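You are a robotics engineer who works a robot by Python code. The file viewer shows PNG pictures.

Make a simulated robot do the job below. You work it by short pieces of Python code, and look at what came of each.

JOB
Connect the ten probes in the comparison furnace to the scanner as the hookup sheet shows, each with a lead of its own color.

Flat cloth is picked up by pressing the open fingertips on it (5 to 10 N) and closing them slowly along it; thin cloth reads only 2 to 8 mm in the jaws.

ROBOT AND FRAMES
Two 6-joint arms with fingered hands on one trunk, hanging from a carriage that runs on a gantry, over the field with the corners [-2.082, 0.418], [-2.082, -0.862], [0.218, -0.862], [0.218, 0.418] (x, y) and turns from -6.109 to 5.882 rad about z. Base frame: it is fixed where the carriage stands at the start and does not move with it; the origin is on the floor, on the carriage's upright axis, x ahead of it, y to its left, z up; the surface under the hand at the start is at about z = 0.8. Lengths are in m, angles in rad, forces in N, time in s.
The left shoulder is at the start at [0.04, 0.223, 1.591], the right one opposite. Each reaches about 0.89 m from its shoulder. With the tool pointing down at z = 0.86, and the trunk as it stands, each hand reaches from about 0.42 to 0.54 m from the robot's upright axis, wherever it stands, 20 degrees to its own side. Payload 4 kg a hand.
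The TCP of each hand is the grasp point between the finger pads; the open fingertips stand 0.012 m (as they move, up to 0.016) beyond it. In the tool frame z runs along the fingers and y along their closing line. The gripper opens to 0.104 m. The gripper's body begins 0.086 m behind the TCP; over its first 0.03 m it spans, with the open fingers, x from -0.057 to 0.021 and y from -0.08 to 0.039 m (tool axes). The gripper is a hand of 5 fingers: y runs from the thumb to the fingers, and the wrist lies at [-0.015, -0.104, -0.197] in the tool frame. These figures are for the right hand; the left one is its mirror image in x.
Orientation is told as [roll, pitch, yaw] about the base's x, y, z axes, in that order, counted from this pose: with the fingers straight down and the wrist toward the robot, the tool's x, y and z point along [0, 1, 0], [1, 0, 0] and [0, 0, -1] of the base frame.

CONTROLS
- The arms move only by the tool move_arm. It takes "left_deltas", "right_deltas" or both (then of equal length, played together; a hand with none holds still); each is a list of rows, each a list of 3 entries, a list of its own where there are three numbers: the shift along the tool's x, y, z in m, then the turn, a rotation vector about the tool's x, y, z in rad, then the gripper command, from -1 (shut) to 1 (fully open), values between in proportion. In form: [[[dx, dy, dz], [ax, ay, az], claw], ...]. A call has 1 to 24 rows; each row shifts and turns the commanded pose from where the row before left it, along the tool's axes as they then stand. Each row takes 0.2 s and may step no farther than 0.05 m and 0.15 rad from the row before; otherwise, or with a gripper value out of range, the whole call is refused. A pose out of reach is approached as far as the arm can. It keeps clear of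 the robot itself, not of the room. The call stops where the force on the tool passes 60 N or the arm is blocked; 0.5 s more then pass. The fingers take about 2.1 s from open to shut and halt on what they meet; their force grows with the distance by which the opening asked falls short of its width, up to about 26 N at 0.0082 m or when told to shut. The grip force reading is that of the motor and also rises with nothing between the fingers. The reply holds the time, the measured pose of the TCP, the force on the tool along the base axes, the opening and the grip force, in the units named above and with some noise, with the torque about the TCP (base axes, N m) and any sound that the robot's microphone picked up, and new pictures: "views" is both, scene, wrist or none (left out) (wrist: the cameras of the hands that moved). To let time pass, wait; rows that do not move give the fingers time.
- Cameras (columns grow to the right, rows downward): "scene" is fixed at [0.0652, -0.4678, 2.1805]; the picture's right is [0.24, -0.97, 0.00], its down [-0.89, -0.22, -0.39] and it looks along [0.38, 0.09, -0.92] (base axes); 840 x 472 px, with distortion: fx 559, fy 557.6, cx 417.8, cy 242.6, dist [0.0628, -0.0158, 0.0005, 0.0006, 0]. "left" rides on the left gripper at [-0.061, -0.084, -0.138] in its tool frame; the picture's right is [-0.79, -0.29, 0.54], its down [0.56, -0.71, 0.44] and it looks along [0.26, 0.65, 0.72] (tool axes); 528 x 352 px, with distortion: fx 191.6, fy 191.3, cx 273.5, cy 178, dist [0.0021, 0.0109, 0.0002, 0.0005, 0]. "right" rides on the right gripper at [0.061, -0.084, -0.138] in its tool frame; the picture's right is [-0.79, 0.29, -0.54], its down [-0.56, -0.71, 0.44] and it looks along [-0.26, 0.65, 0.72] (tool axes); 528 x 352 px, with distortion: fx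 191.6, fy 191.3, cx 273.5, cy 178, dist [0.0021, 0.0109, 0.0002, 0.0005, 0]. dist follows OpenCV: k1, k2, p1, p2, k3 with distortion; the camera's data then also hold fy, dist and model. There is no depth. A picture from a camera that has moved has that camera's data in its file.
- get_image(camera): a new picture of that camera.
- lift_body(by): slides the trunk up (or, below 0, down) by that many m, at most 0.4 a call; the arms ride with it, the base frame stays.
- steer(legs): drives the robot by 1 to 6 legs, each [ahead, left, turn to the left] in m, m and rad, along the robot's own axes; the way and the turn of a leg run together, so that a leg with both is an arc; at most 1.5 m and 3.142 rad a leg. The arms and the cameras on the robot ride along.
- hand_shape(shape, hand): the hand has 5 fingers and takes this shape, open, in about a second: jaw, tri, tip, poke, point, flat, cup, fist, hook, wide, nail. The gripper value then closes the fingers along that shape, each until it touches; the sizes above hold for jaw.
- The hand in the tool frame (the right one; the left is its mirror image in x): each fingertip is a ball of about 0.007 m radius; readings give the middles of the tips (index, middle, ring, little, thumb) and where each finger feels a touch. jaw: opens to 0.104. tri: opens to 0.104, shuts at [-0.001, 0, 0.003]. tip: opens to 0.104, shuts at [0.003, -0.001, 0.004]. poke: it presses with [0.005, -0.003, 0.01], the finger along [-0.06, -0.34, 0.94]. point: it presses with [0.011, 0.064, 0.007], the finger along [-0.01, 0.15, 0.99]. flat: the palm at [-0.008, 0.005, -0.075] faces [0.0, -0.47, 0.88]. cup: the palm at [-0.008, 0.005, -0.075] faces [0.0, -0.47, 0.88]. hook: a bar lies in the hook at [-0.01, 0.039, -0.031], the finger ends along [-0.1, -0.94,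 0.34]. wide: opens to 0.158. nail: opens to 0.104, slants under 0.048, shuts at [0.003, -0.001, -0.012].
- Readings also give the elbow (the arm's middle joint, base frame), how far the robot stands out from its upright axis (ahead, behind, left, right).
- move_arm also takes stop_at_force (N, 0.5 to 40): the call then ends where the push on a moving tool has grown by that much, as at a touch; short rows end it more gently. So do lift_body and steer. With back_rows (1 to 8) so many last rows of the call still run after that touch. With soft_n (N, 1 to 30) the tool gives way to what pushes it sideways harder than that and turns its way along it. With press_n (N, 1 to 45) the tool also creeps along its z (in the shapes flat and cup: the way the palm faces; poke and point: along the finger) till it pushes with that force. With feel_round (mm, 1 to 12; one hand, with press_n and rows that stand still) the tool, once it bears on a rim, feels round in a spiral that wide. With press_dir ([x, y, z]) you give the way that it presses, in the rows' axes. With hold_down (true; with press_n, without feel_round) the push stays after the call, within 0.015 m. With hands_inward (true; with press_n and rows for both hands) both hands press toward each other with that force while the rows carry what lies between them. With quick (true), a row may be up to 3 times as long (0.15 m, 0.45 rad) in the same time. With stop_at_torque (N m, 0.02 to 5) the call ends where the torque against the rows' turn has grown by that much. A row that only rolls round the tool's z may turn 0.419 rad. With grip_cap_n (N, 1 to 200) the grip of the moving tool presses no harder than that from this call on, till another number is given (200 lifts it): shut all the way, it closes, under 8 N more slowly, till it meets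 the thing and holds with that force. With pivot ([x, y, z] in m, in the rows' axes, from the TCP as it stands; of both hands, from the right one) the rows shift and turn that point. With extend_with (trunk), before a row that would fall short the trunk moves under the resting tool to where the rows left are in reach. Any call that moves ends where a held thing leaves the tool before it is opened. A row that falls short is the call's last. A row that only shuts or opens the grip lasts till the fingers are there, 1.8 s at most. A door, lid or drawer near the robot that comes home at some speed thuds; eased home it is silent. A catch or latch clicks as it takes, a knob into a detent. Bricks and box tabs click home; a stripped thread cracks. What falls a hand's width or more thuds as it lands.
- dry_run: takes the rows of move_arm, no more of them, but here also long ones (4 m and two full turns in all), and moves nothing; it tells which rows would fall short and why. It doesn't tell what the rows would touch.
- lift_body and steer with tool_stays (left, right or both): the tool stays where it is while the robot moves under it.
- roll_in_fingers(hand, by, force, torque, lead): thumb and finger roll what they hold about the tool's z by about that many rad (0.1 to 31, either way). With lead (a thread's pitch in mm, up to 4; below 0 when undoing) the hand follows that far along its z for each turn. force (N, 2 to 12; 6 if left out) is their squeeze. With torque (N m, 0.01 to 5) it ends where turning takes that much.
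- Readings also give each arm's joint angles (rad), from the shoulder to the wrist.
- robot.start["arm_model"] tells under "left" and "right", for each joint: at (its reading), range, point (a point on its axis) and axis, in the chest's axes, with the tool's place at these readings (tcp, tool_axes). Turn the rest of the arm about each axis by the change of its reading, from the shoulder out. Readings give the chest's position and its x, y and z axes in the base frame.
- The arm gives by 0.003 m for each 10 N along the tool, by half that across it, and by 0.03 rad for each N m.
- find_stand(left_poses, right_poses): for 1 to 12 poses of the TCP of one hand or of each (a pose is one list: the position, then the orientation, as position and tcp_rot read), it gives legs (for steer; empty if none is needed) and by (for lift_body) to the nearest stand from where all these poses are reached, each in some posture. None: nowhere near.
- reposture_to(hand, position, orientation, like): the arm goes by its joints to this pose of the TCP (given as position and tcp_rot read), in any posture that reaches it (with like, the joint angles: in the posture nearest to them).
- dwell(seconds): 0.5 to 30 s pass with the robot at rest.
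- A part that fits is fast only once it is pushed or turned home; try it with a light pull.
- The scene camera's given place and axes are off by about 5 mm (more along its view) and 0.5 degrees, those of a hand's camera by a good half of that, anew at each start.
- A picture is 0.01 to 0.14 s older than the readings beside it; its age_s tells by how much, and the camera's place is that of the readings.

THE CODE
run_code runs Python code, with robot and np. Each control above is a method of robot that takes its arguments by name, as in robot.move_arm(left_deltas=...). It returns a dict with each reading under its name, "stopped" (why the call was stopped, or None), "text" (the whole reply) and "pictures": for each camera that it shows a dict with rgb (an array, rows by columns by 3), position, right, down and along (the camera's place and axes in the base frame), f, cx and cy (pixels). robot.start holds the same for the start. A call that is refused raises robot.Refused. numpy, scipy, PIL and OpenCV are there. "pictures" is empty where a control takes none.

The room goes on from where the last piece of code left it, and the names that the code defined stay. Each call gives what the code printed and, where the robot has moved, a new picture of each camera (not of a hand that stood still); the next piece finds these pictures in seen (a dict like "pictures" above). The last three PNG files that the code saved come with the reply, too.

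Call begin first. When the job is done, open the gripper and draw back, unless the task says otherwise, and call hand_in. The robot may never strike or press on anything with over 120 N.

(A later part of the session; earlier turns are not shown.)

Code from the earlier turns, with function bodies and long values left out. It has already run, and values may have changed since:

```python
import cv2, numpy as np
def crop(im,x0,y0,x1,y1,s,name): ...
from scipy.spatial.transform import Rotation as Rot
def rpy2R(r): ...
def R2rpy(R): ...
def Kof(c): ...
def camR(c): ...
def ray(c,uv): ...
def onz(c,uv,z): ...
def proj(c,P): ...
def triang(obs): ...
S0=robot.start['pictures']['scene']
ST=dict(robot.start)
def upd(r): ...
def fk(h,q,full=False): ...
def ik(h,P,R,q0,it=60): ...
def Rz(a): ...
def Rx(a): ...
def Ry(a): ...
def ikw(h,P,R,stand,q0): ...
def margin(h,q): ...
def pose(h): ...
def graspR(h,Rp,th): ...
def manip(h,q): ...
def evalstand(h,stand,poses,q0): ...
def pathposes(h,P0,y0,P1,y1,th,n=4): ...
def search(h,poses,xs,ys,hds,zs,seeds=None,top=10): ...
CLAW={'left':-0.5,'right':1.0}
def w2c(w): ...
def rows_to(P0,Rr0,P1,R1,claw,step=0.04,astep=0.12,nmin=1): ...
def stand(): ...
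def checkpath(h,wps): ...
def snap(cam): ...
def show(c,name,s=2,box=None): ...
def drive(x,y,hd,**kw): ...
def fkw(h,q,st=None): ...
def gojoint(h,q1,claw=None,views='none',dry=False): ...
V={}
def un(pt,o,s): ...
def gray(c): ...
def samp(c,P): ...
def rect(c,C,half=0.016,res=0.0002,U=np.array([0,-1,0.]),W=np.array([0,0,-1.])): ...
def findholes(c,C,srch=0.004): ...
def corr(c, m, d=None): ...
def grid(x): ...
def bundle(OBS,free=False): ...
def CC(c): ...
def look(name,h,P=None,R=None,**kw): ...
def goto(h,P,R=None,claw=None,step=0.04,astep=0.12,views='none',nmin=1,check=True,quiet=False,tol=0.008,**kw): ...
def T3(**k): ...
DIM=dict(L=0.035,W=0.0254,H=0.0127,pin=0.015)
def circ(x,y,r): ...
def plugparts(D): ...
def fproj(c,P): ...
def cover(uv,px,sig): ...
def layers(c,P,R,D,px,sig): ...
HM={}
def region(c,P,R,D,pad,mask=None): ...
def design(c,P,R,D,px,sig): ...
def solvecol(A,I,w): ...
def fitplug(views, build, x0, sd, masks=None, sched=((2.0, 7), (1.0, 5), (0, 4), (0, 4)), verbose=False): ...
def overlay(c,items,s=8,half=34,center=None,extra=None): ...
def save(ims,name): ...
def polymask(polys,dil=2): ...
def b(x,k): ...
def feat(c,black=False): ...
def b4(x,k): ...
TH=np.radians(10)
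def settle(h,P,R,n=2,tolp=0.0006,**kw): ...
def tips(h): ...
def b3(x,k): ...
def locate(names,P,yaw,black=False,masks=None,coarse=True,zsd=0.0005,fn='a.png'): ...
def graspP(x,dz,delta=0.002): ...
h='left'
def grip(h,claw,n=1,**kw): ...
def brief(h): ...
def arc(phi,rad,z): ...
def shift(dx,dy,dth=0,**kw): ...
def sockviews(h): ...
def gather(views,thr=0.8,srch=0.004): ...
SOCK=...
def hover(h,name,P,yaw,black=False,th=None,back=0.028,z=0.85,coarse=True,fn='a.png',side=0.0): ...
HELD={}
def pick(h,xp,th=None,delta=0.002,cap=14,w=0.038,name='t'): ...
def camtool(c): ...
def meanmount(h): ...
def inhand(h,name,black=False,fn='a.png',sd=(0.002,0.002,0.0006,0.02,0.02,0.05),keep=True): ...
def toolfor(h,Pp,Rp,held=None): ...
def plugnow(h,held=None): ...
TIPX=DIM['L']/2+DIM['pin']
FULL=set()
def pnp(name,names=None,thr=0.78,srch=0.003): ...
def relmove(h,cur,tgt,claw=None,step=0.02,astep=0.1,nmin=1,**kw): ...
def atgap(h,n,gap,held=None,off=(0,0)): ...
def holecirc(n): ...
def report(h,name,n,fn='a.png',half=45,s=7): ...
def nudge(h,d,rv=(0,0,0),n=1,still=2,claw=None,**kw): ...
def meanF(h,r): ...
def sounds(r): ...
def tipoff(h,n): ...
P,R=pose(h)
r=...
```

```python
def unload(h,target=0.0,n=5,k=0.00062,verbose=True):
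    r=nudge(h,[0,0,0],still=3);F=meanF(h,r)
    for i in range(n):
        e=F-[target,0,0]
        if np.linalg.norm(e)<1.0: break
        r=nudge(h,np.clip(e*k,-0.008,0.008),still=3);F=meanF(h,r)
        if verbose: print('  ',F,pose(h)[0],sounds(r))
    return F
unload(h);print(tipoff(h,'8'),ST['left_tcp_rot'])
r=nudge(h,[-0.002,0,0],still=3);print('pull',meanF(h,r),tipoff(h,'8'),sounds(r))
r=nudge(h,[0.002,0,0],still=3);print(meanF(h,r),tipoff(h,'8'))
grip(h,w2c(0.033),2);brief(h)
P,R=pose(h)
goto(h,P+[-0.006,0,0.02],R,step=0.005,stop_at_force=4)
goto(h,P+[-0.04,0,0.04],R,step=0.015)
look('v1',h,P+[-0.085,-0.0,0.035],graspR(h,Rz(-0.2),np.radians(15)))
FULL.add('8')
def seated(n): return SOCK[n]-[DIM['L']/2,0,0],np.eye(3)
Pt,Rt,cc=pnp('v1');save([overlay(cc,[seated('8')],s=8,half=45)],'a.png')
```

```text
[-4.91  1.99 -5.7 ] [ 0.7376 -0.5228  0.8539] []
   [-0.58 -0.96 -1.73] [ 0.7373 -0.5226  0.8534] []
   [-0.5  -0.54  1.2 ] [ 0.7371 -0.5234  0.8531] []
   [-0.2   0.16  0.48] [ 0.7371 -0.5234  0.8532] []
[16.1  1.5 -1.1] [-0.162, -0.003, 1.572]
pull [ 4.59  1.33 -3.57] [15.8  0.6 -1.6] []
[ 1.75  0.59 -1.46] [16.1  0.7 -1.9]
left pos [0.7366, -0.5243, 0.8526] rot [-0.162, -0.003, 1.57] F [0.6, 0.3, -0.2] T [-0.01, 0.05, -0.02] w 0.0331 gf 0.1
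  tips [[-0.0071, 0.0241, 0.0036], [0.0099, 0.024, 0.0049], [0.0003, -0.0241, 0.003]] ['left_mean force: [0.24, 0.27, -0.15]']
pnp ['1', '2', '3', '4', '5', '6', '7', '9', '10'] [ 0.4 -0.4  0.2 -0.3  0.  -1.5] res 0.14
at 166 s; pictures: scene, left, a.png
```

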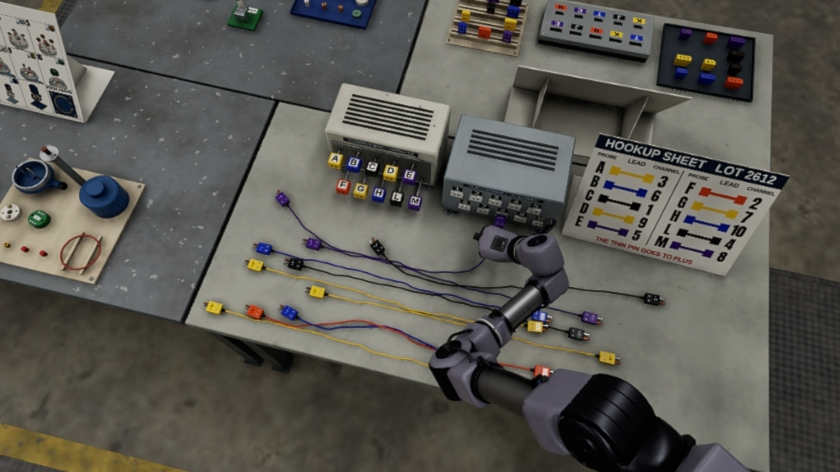

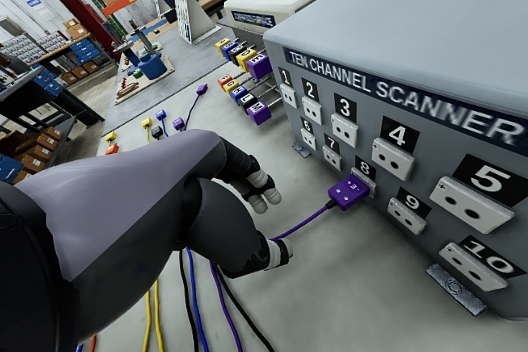

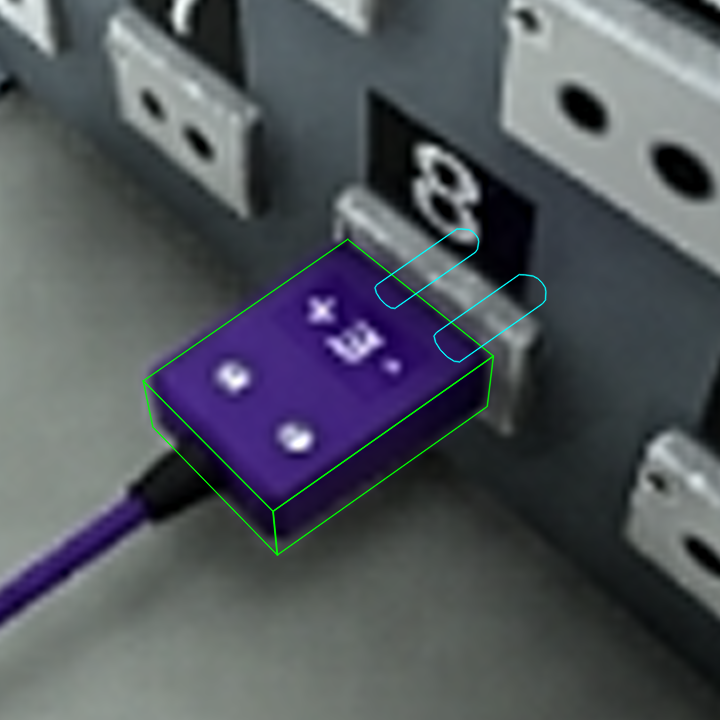

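```python
STL=(0.054,-0.857,-0.555)
def scenepos(sc,uv): return onz(sc,uv,0.808)[:2]+SOFF
SOFF=np.array([0.6745,-0.6472])-onz(S0,(540,259),0.808)[:2];print(SOFF,np.array([0.7089,-0.8528])-onz(S0,(621,264),0.808)[:2])
goto(h,[0.62,-0.58,0.92],graspR(h,Rz(-0.7),TH))
goto(h,[0.61,-0.72,0.91],graspR(h,Rz(-1.55),TH))
p=scenepos(S0,(575.3,391));print(p)
print(drive(p[0]-0.57,STL[1],STL[2]))
xp=hover(h,'h2',p,-1.6,fn='b.png')
print(ST['left_joint angles'])
```

```text
[0.0095 0.0038] [0.0075 0.0035]
[ 0.3595 -0.7794]
[-0.2096, -0.8528, -0.551]
plug [ 0.3597 -0.7817  0.8041 -1.5723] rms 4.8
[-0.195, 0.3, 0.0, 1.737, 0.026, -0.916, 0.728]
at 174 s; pictures: scene, right, left, b.png
```

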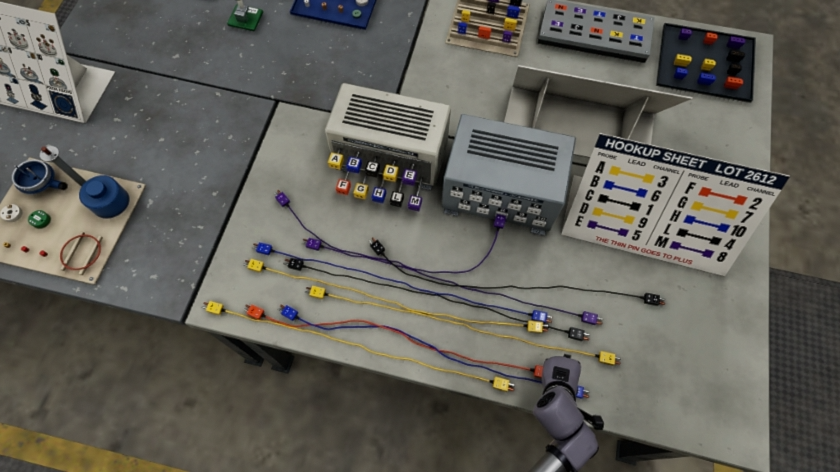

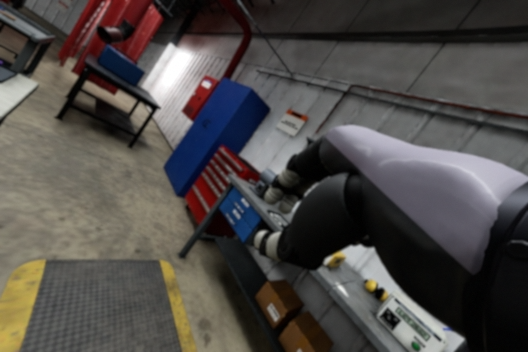

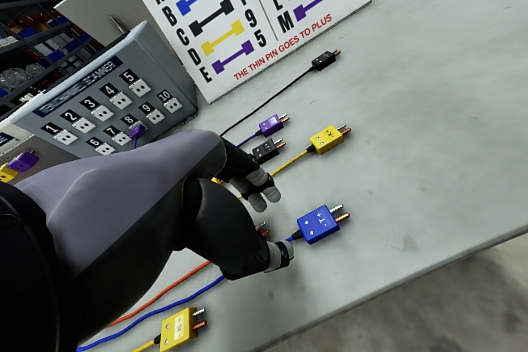

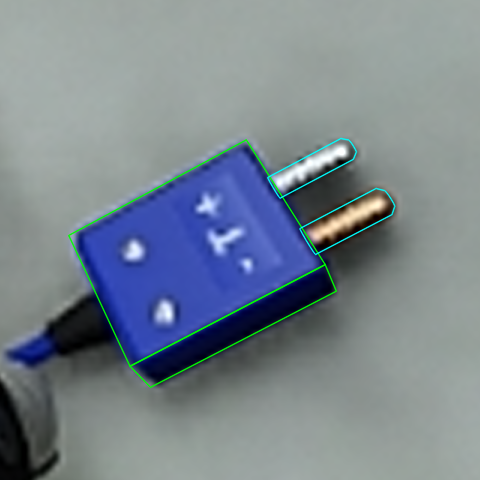

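```python
def pmove(h,Pp,yaw,step=0.025,**kw): return goto(h,*toolfor(h,Pp,Rz(yaw)),step=step,**kw)
def sceneshot(fn='b.png',box=(190,130,680,420),s=3):
    sc=snap('scene');crop(sc['rgb'],*box,s,fn);return sc
pick(h,xp)
pmove(h,[0.37,-0.70,0.92],-1.5)
print(drive(*STL))
pmove(h,[0.635,-0.56,0.92],-0.8)
pmove(h,[0.645,SOCK['6'][1],0.89],0)
pmove(h,SOCK['6']+[-TIPX-0.065,0,0],0,step=0.015)
look('i1',h);HN=inhand(h,'i1')
sc=sceneshot()
```

```text
touch z 0.814 ['left_touch: [-, [0.0146, 0.0248, 0.0119], -, -, -]']
left pos [0.3597, -0.7802, 0.8141] rot [-0.175, -0.002, 0.001] F [0.2, -0.2, 1.1] T [0.01, -0.01, -0.02] w 0.0199 gf 14.2
  tips [[-0.0068, 0.0162, 0.0041], [0.01, 0.0154, 0.0022], [0.0002, -0.0194, 0.0029]] ['left_mean force: [0.02, -0.17, 0.34]', 'left_touch: [[-0.0069, 0.0114, 0.004], [0.0104, 0.0114, 0.0031], -, -, [0.0002, -0.0139, 0.0028]]']
[0.0549, -0.8577, -0.555]
inhand d(mm,mrad) [ -0.   -1.1  -0.2   2.8  15.5 -11.2] sd [ 0.2  0.4  0.6 18.3 16.  11.5] rms 4.5
at 192 s; pictures: scene, right, left, a.png, b.png
```

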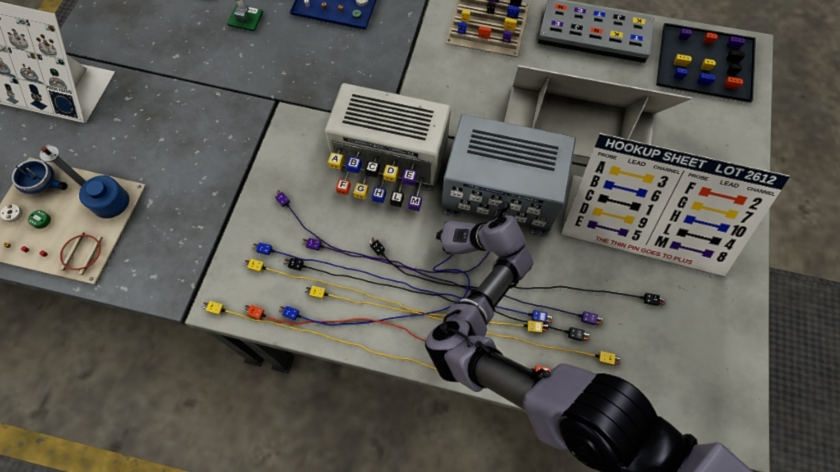

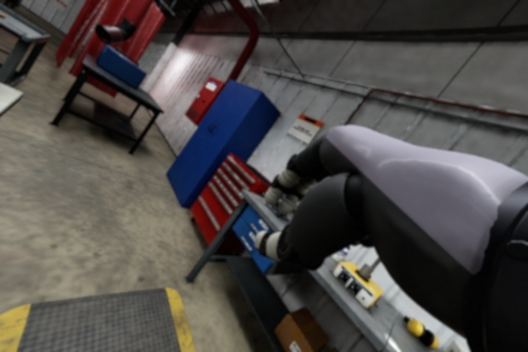

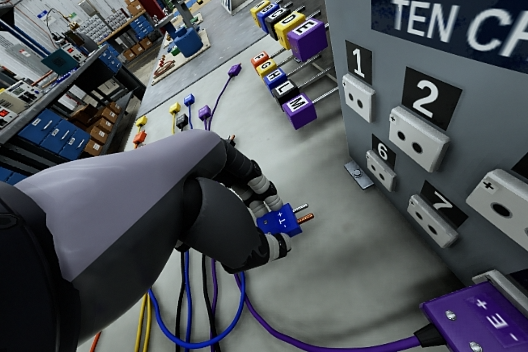

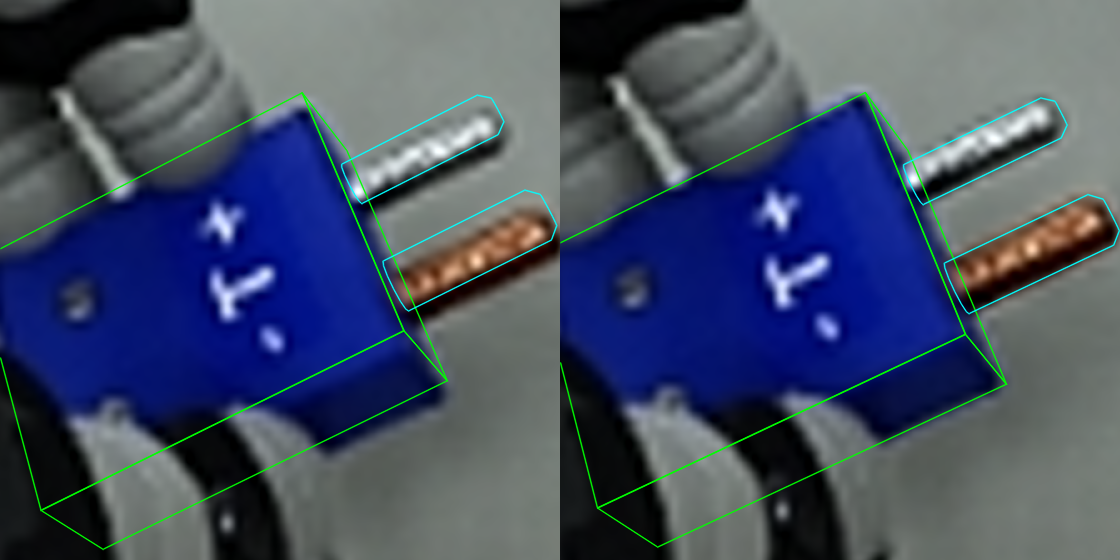

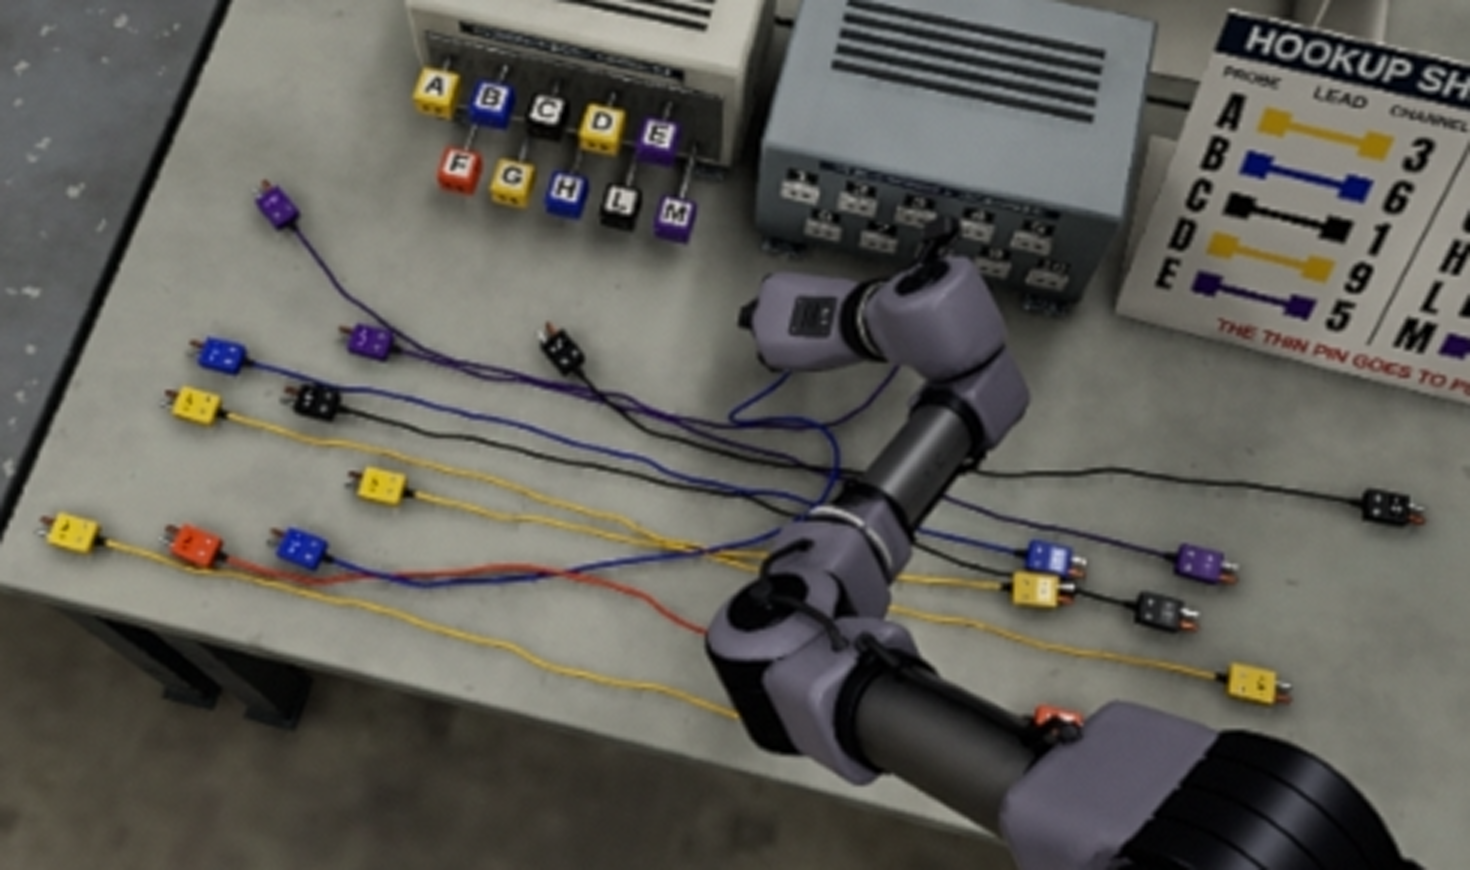

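```python
OFF={'left':(0.0008,-0.0009),'right':(0.0,-0.0009)}
def approach(h,n,name='i1',off=None):
    off=off or OFF[h]
    cur=report(h,name,n,None)
    relmove(h,cur,atgap(h,n,0.045,off=off),step=0.01)
    look('i3',h);cur=report(h,'i3',n,None)
    r=relmove(h,cur,atgap(h,n,0.004,off=off),step=0.005,stop_at_force=4)
    if r['stopped']: raise Exception(r['text'])
    print('at gap',tipoff(h,n))
def pushin(h,n,fmax=19,log=True):
    grip(h,-1,1,grip_cap_n=22);snapd=0;felt=0
    for i in range(30):
        r=nudge(h,[0.002,0,0],still=3);F=meanF(h,r);t=tipoff(h,n);s=sounds(r)
        if log: print(i,t,F,s)
        if snapd: snapd+=1
        if any('snap' in a or 'click' in a for a in s): snapd=1
        if snapd and (snapd>=3 or -F[0]>15): return True
        if t[0]<3.0 and -F[0]>5:
            if felt>=2: return False
            felt+=1;P,R=pose(h)
            nudge(h,[-0.003,0,0],still=1)
            r=upd(robot.move_arm(**{h+'_deltas':[[[0,0,0],[0,0,0],-1]]*4},press_n=9,press_dir=(R.T@[1,0,0]).tolist(),feel_round=3))
            s=sounds(r);print('feel',tipoff(h,n),meanF(h,r),s)
            if any('heard' in a for a in s): snapd=1
        elif np.linalg.norm(F)>fmax or t[0]>21: return False
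    return False
def release(h,n,name='v1',fn='a.png'):
    unload(h,verbose=False);t0=tipoff(h,n)
    for i in range(3):
        r=nudge(h,[-0.0012,0,0],still=3);F=meanF(h,r)
        if F[0]>2: break
    t1=tipoff(h,n);print('rest',t0,'pull',F,t1,sounds(r))
    unload(h,verbose=False)
    grip(h,w2c(0.033),2);P,R=pose(h)
    goto(h,P+[-0.004,0,0.02],R,step=0.005,stop_at_force=4)
    goto(h,P+[-0.04,0,0.045],R,step=0.015)
    look(name,h,P+[-0.085,0,0.045],graspR(h,Rz(-0.2 if h=='left' else 0.2),np.radians(15)))
    FULL.add(n)
    Pt,Rt,cc=pnp(name);save([overlay(cc,[seated(n)],s=8,half=40)],fn)
HELD[h]=HN
approach(h,'6')
ok=pushin(h,'6');print(ok)
if ok: release(h,'6')
```

```text
pnp ['1', '2', '6', '7'] [ 0.  -0.3 -0.3 -0.7  0.3 -0.6] res 0.09
tip-socket mm [-64.6  -2.4  -1.4] rot mrad [  2.  17. -13.] reading-pnp [0.9 0.1 0.5]
pnp ['1', '2', '3', '6', '7'] [-0.2 -0.4  0.  -0.1  0.1 -0.4] res 0.25
tip-socket mm [-44.9   1.4  -0.8] rot mrad [-2.  3.  0.] reading-pnp [ 0.2 -0.1  0.3]
at gap [-3.9  0.8  0.6]
0 [-2.2  2.2  0.7] [-0.21 -0.39 -0.71] []
1 [-0.   1.8  0.2] [ 0.25  0.15 -0.63] []
2 [ 1.9  2.2 -1.2] [-0.84 -0.09 -0.82] []
3 [ 4.3  2.  -0.4] [-1.79 -0.59 -0.27] []
4 [ 4.   2.2 -1.2] [-2.28 -0.75 -0.02] []
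5 [ 6.1  2.  -0.5] [-4.3  -0.99 -0.15] []
6 [ 8.6  1.9 -0.3] [-3.62 -0.94 -0.51] []
7 [ 9.2  1.8 -1.7] [-6.49 -2.48  1.07] []
8 [11.2  2.  -2.1] [-8.64 -2.13  2.17] []
9 [10.1  2.  -1. ] [-10.72  -3.02   3.03] []
10 [10.6  2.2 -1.5] [-14.58  -2.59   4.54] []
11 [12.8  2.9 -1.7] [-16.22  -3.     4.55] []
12 [15.8  2.6 -1.2] [-13.34  -2.52   3.55] ['heard: snap']
13 [17.8  1.5 -1.6] [-16.06  -3.56   5.55] []
True
rest [14.9 -0.4 -1.3] pull [ 4.17  0.86 -1.76] [14.5 -0.6 -1.2] []
pnp ['1', '2', '3', '7'] [ 1.3 -0.2  0.4 -0.6 -0.3 -0.4] res 0.38
at 225 s; pictures: scene, left, a.png
```

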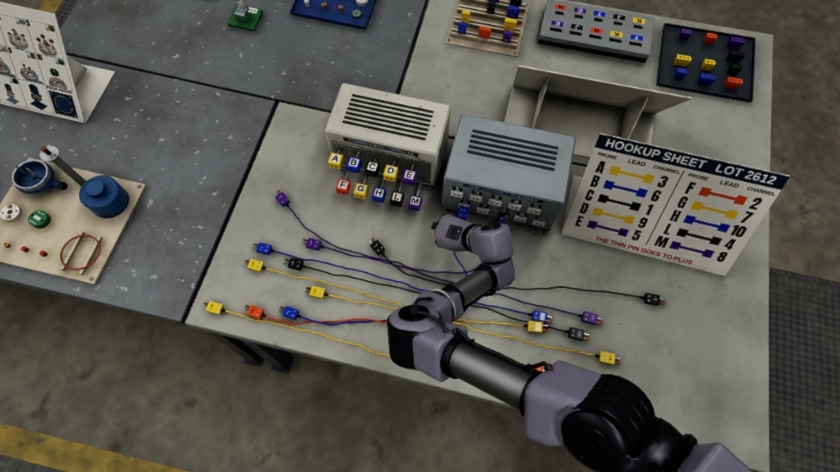

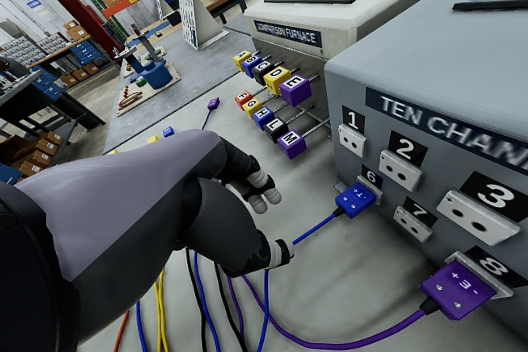

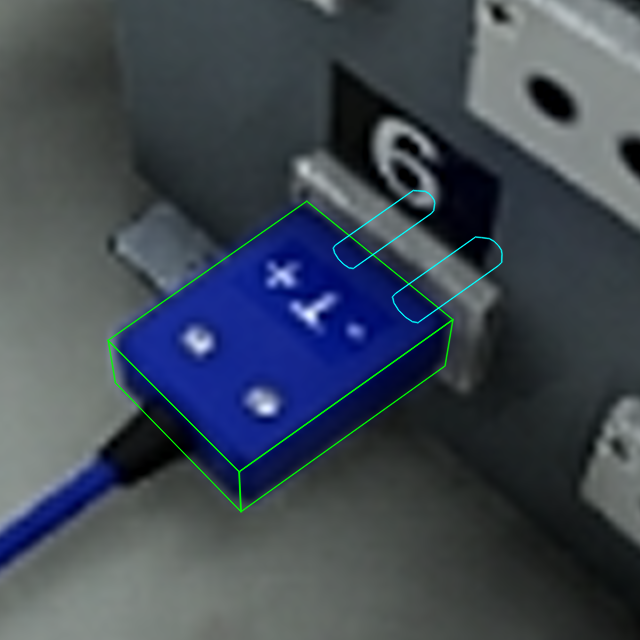

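```python
def pushin(h,n,fmax=21,log=True):
    grip(h,-1,1,grip_cap_n=22);snapd=0;felt=0;F=np.zeros(3);t=tipoff(h,n);L=[]
    try:
      for i in range(30):
        lat=np.clip(F[1:]*0.00025,-0.0008,0.0008)*(np.abs(F[1:])>0.9) if t[0]>3 else (0,0)
        r=nudge(h,[0.002,*lat],still=3);F=meanF(h,r);t=tipoff(h,n);s=sounds(r)
        L.append(f'{t} {np.round(F,1)} {s if s else ""}')
        if snapd: snapd+=1
        if any('snap' in a or 'click' in a for a in s): snapd=1
        if snapd and (snapd>=3 or (snapd>=2 and -F[0]>15)): return True
        if t[0]<3.0 and -F[0]>5:
            if felt>=2: return False
            felt+=1;P,R=pose(h)
            nudge(h,[-0.003,0,0],still=1)
            r=upd(robot.move_arm(**{h+'_deltas':[[[0,0,0],[0,0,0],-1]]*4},press_n=9,press_dir=(R.T@[1,0,0]).tolist(),feel_round=3))
            s=sounds(r);t=tipoff(h,n);F=meanF(h,r);L.append(f'feel {t} {F} {s}')
            if any('snap' in a for a in s): snapd=1
        elif np.linalg.norm(F)>fmax or t[0]>21: return False
      return False
    finally:
        if log: print('\n'.join(L))
OFF['left']=(0.0003,-0.0009)
def toright(z=0.92):
    goto('left',[0.62,-0.58,z],graspR('left',Rz(-0.7),TH));goto('left',[0.61,-0.72,z],graspR('left',Rz(-1.55),TH))
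toright()
p=scenepos(S0,(607,358));print(p)
print(drive(p[0]-0.57,STL[1],STL[2]))
pb=scenepos(S0,(540,315.3));py=scenepos(S0,(535.3,326.3))
look('h3',h,[0.51,-0.63,0.86],graspR(h,Rz(-1.57),TH),claw=w2c(0.038))
xb_=locate(['h3'],pb,-1.57,False,[HM[h]],coarse=False,fn=None);xy_=locate(['h3'],py,-1.57,False,[HM[h]],coarse=False,fn=None)
save([overlay(CC(V['h3']),[b3(xb_,0),b3(xy_,0)],s=6,half=70)],'a.png')
xp=hover(h,'h2',p,-1.57,fn='b.png')
```

```text
[ 0.4564 -0.8437]
[-0.1093, -0.8563, -0.559]
plug [ 0.5183 -0.6702  0.8046 -1.524 ] rms 7.9
plug [ 0.4908 -0.6626  0.8048 -1.4344] rms 7.6
plug [ 0.4569 -0.8445  0.8041 -1.5572] rms 5.1
at 235 s; pictures: scene, right, left, a.png, b.png
```

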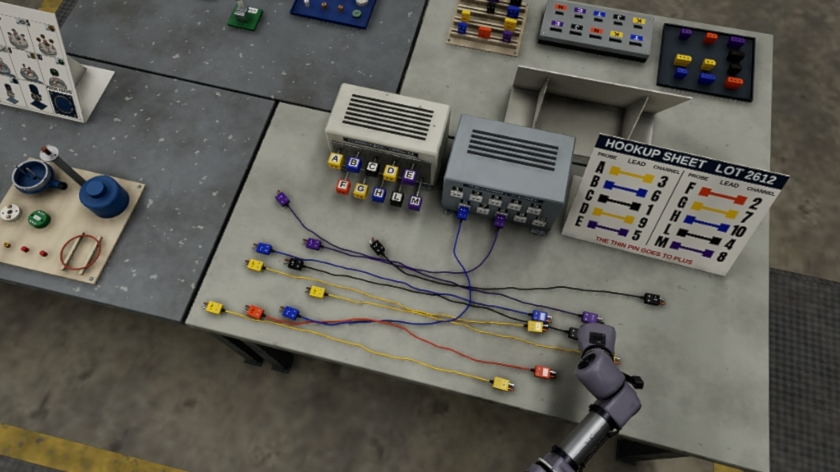

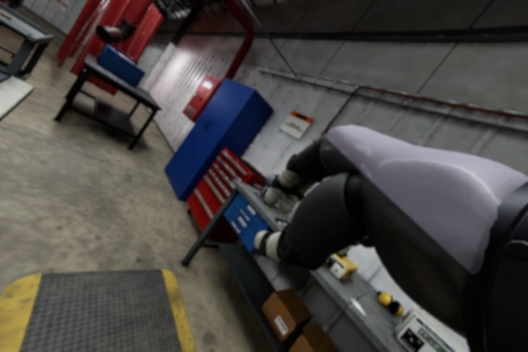

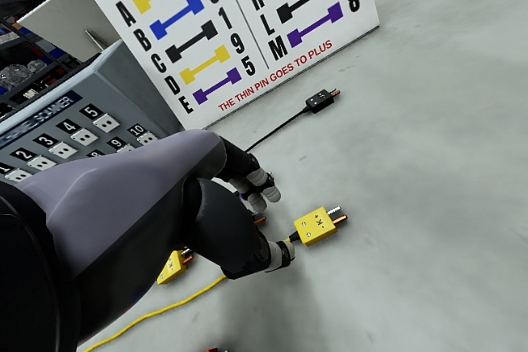

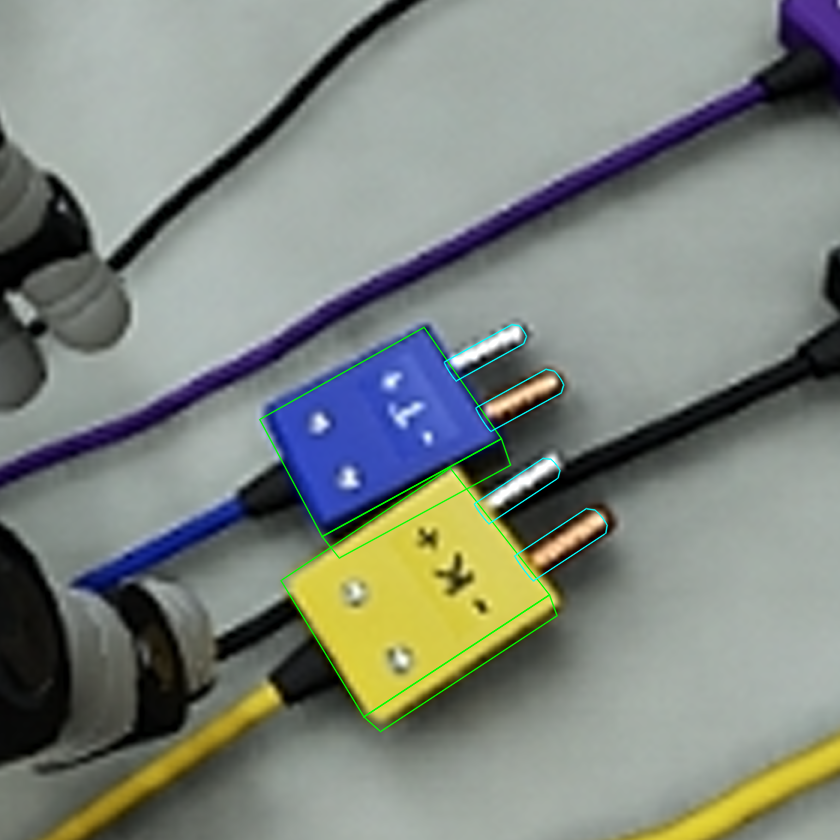

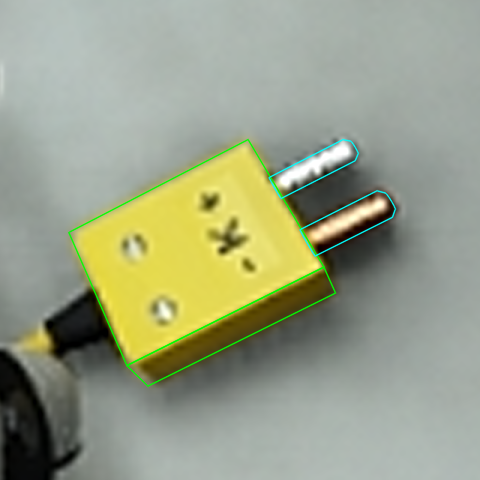

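```python
def finish(h,n,black=False):
    pmove(h,SOCK[n]+[-TIPX-0.065,0,0],0,step=0.015)
    look('i1',h);HN=inhand(h,'i1',black,fn='c.png')
    d=HELD[h][1].T@(HN[0]-HELD[h][0]);a=Rot.from_matrix(HELD[h][1].T@HN[1]).as_rotvec()
    if np.abs(d).max()>0.003 or np.abs(a).max()>0.09: raise Exception('in-hand pose changed')
    HELD[h]=HN
    approach(h,n)
    ok=pushin(h,n);print('seated',ok)
    if ok: release(h,n)
    return ok
pick(h,xp)
pmove(h,[0.46,-0.77,0.92],-1.5)
pmove(h,[0.47,-0.68,0.93],-1.3)
print(drive(*STL))
pmove(h,[0.62,-0.53,0.91],-0.5)
pmove(h,[0.64,-0.56,0.88],0)
finish(h,'9')
```

```text
touch z 0.8144 ['left_touch: [-, [0.0133, 0.0241, 0.0128], -, -, -]']
left pos [0.458, -0.8409, 0.8145] rot [-0.175, -0.004, 0.012] F [0.2, -0.4, 2.6] T [0.01, -0.02, 0.0] w 0.0193 gf 13.9
  tips [[-0.0066, 0.0169, 0.0035], [0.0098, 0.0167, 0.0041], [0.0002, -0.0181, 0.0028]] ['left_mean force: [0.1, -0.17, 1.98]', 'left_touch: [[-0.007, 0.0119, 0.0037], [0.0106, 0.0134, 0.0052], -, -, [0.0001, -0.0132, 0.0028]]']
[0.0482, -0.8554, -0.56]
inhand d(mm,mrad) [-0.3  1.9  0.1 -1.9 -5.8 21.6] sd [ 0.2  0.3  0.6 18.5 16.4 11.6] rms 4.4
pnp ['1', '2', '3', '4', '5', '7', '9', '10'] [ 0.3 -0.5  0.5  0.3  0.1 -0.5] res 0.1
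tip-socket mm [-67.8   3.6  -1. ] rot mrad [-1. -4. 19.] reading-pnp [ 0.   1.  -0.8]
pnp ['3', '4', '5', '9', '10'] [-0.2  0.   0.1 -0.4  0.2 -0.2] res 0.33
tip-socket mm [-44.8  -0.4  -0.3] rot mrad [ 0. -2. -0.] reading-pnp [-0.2 -0.3 -0. ]
at gap [-4.9 -0.  -1.8]
[-1.8  1.  -1.8] [ 0.2 -0.3 -0.2] 
[-0.9  1.1 -2.5] [-0.   0.1 -0.5] 
[ 1.6 -0.  -2.3] [-0.2  0.1 -0.1] 
[ 2.9  0.8 -1.2] [-0.4  0.6 -0.8] 
[ 3.2 -0.3 -1.1] [-2.4  0.6  0.3] 
[ 4.6  0.1 -1.4] [-4.2  0.8  0. ] 
[ 8.7  0.8 -1.6] [-3.2  0.5  0.1] 
[ 9.6  1.2 -2.4] [-4.1  0.7  0. ] 
[ 8.6  1.2 -1.9] [-6.8  1.2  0.5] 
[10.5  0.8 -1.2] [-9.1  1.6  1.4] 
[10.6  1.8 -2.6] [-11.2  -0.8   2.8] 
[15.   1.2 -1.5] [-9.  -0.   1.1] ['heard: snap']
[16.1  1.2 -1.7] [-10.4   0.1   0.8] 
[16.6  1.3 -2. ] [-13.4  -0.6   2.3] 
seated True
rest [14.7  1.  -1.9] pull [4.3  0.23 0.35] [14.3  1.3 -1.7] []
pnp ['1', '2', '3', '4', '5', '7', '10'] [-0.1  0.6 -0.4 -1.   0.3  0.1] res 0.14
at 288 s; pictures: scene, right, left, c.png, a.png
```

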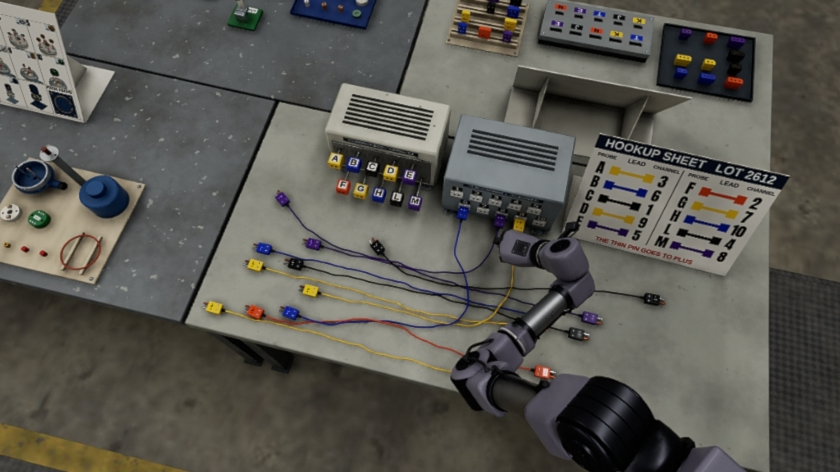

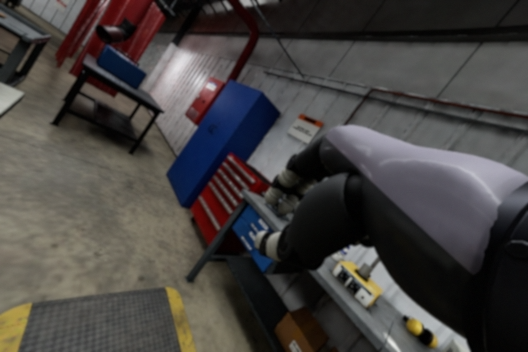

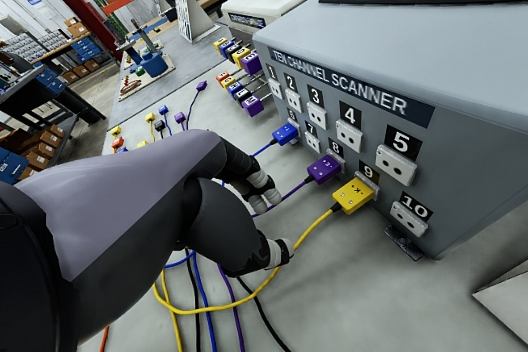

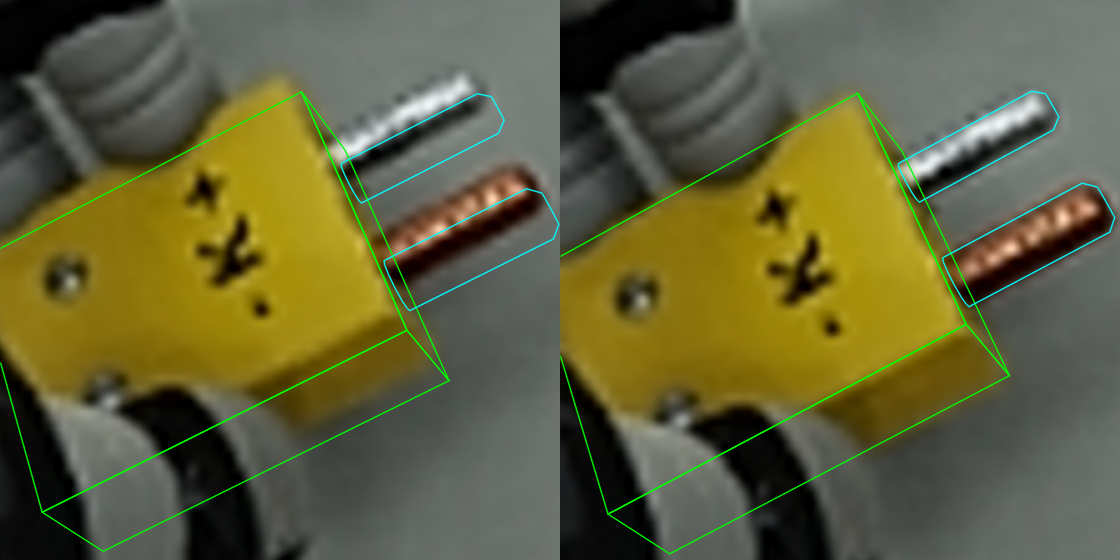

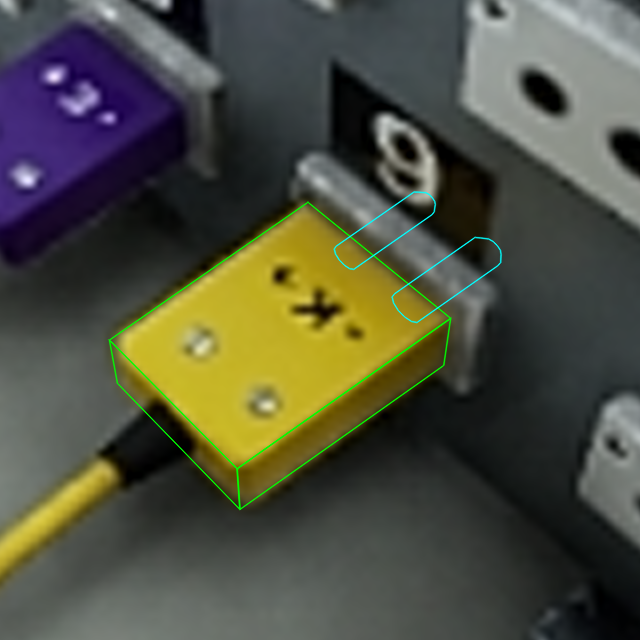

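```python
OFF['left']=(0.0005,-0.0012)
toright()
print(drive(0.49-0.57,STL[1],STL[2]))
look('h3',h,[0.50,-0.62,0.87],graspR(h,Rz(-1.57),TH),claw=w2c(0.038))
xb_=locate(['h3'],xb_,xb_[3],False,[HM[h]],coarse=False,fn=None);xy_=locate(['h3'],xy_,xy_[3],False,[HM[h]],coarse=False,fn=None)
save([overlay(CC(V['h3']),[b3(xb_,0),b3(xy_,0)],s=5,half=80)],'a.png')
```

```text
[-0.0801, -0.857, -0.553]
plug [ 0.518  -0.6704  0.8046 -1.5298] rms 8.0
plug [ 0.4909 -0.6633  0.8047 -1.4488] rms 7.9
at 295 s; pictures: scene, right, left, a.png
```

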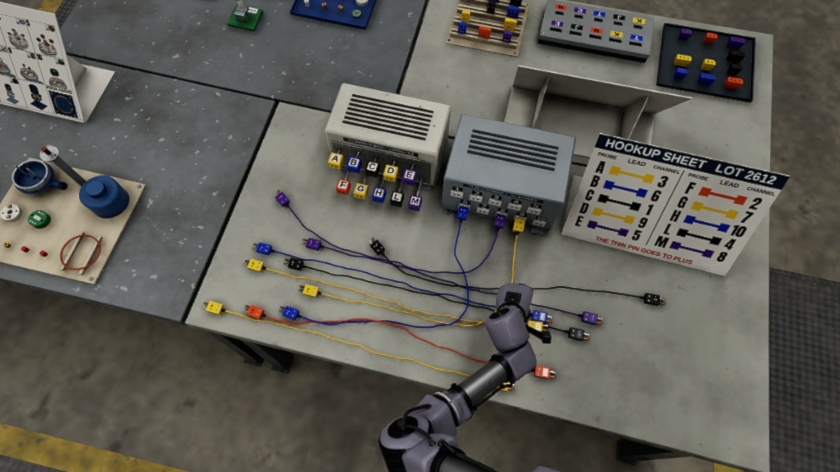

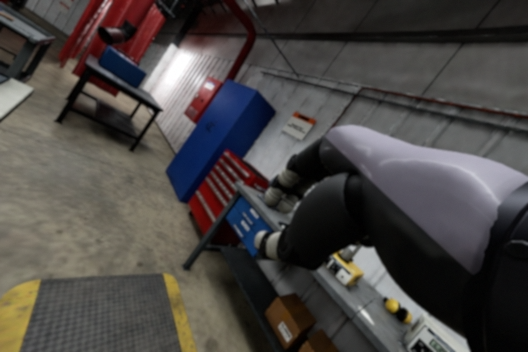

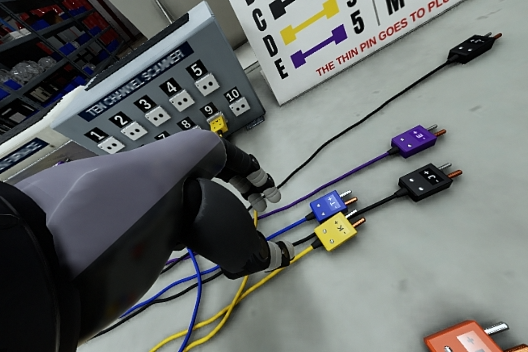

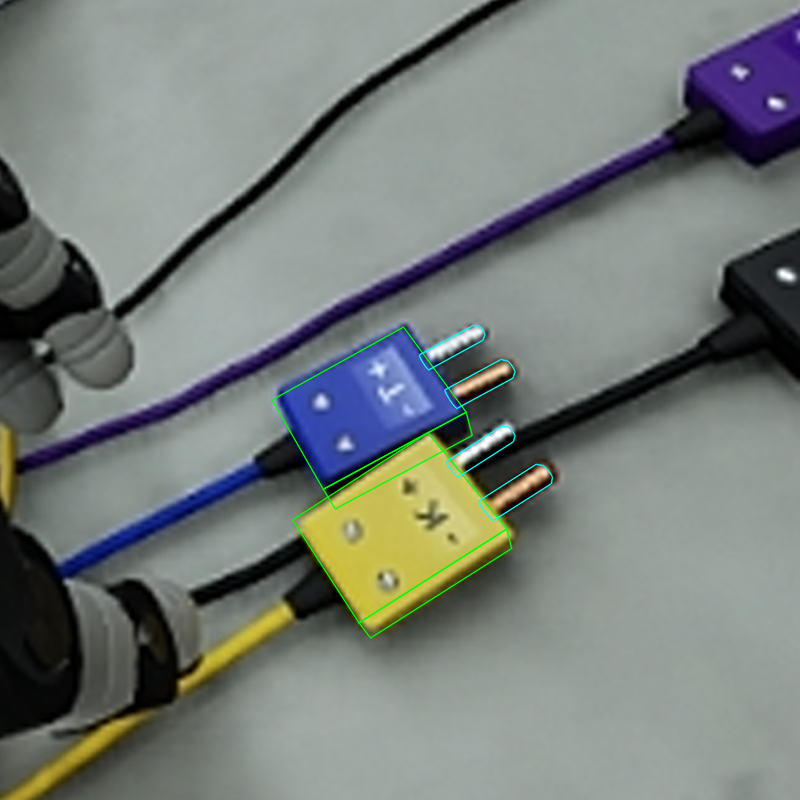

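```python
Rg=graspR(h,Rz(-1.5),0.0)
goto(h,[0.488,-0.661,0.85],Rg,claw=w2c(0.002));grip(h,w2c(0.002),1)
goto(h,[0.488,-0.661,0.836],Rg,step=0.005,stop_at_force=2)
settle(h,np.array([0.488,-0.661,0.836]),Rg)
r=goto(h,[0.488,-0.661,0.818],Rg,step=0.002,stop_at_force=2,quiet=True);brief(h)
P,R=pose(h)
d=(R.T@np.array([-0.005,0,0])).tolist()
r=upd(robot.move_arm(left_deltas=[[d,[0,0,0],CLAW[h]]]*9,press_n=2.5));brief(h);print(sounds(r))
P,R=pose(h)
goto(h,P+[0,0,0.02],R,step=0.005)
look('h3',h,[0.47,-0.625,0.87],graspR(h,Rz(-1.57),TH),claw=w2c(0.038))
show(V['h3'],'a.png',5,(240,140,460,300))
```

```text
left pos [0.489, -0.6609, 0.8268] rot [0.006, 0.006, 0.072] F [-0.2, 0.4, 0.0] T [-0.01, 0.0, -0.01] w 0.0 gf 22.0
  tips [[-0.0054, 0.0046, 0.0034], [0.0105, 0.0002, 0.0027], [0.0001, -0.0019, 0.0021]] []
left pos [0.443, -0.6612, 0.821] rot [0.006, 0.006, 0.072] F [1.0, 0.6, -0.3] T [-0.01, 0.01, -0.01] w 0.0 gf 22.5
  tips [[-0.0054, 0.0046, 0.0034], [0.0105, 0.0002, 0.0027], [0.0001, -0.0019, 0.0021]] []
[]
at 307 s; pictures: scene, left, a.png
```

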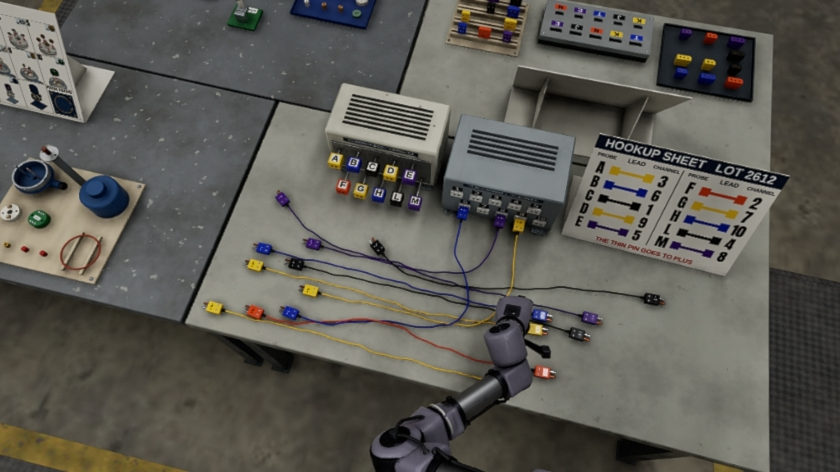

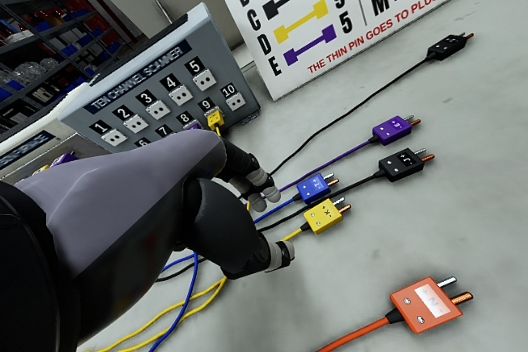

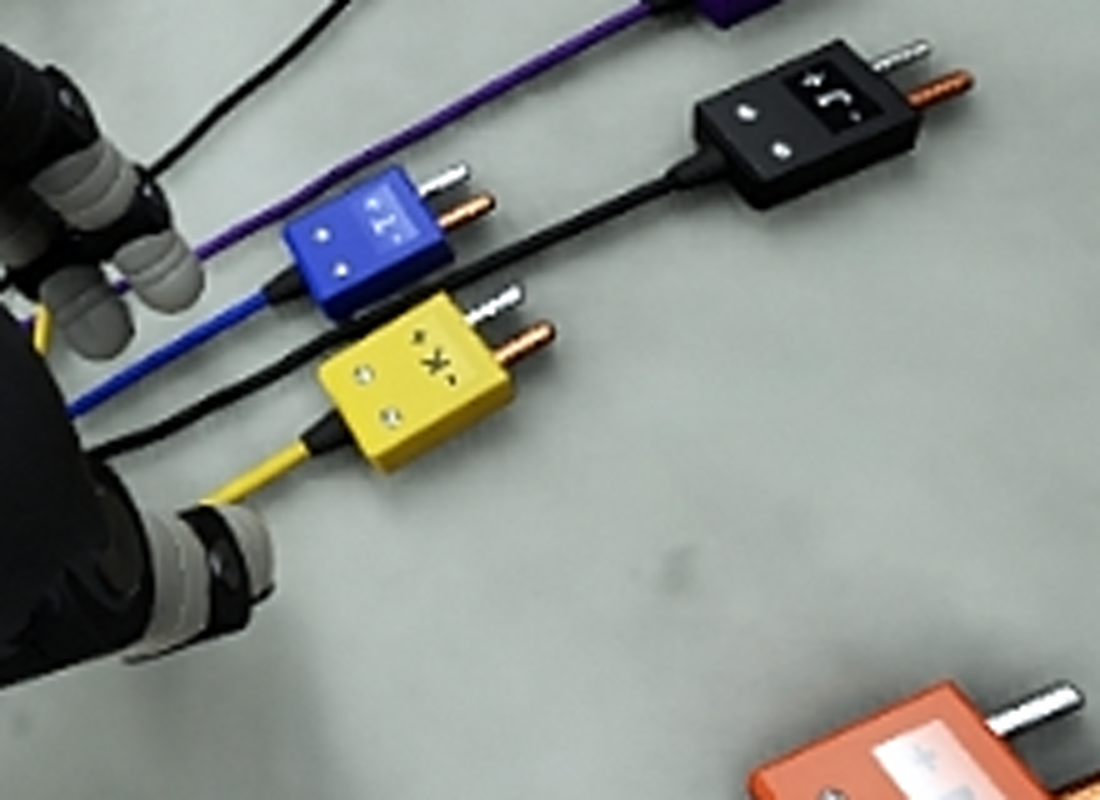

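```python
def pix2(name,uv,o=(0,0),s=1,z=0.8104): return onz(CC(V[name]),un(uv,o,s),z)[:2]
p=pix2('h3',(415,372),(240,140),5)
xy_=locate(['h3'],p,-1.45,False,[HM[h]],coarse=False,fn=None)
def topdrag(h,xp,d,f=4.0):
    Rg=graspR(h,Rz(xp[3]),0.0);c=np.array([xp[0],xp[1],0])+Rz(xp[3])[:,0]*0.002
    goto(h,c+[0,0,0.85],Rg,claw=w2c(0.006));grip(h,w2c(0.006),1)
    goto(h,c+[0,0,0.832],Rg,step=0.005,stop_at_force=2);settle(h,c+[0,0,0.832],Rg)
    r=goto(h,c+[0,0,0.818],Rg,step=0.002,stop_at_force=2,quiet=True)
    for i in range(5):
        r=nudge(h,[0,0,0],still=2);F=meanF(h,r)
        if F[2]>f-1: break
        nudge(h,[0,0,-0.0008],still=1)
    print('press',pose(h)[0],F)
    n=int(np.ceil(np.linalg.norm(d)/0.008))
    for i in range(n):
        r=nudge(h,[d[0]/n,d[1]/n,np.clip((F[2]-f)*0.00025,-0.001,0.001)],n=2,still=2);F=meanF(h,r);print(pose(h)[0],F)
        if np.linalg.norm(F)>12: break
    P,R=pose(h);goto(h,P+[0,0,0.02],R,step=0.005)
topdrag(h,xy_,[-0.032,0.0])
look('h3',h,[0.46,-0.63,0.86],graspR(h,Rz(-1.57),TH),claw=w2c(0.038))
show(V['h3'],'a.png',5,(240,140,460,300))
```

```text
plug [ 0.4833 -0.6636  0.8043 -1.4971] rms 6.3
press [ 0.4843 -0.6669  0.8253] [0.18 0.19 5.25]
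[ 0.4764 -0.665   0.8249] [0.07 0.35 2.83]
[ 0.4681 -0.666   0.8237] [ 1.47 -0.08  4.09]
[ 0.4614 -0.6658  0.8235] [1.49 0.14 4.58]
[ 0.4512 -0.6656  0.8225] [0.22 0.   0.38]
at 325 s; pictures: scene, left, a.png
```

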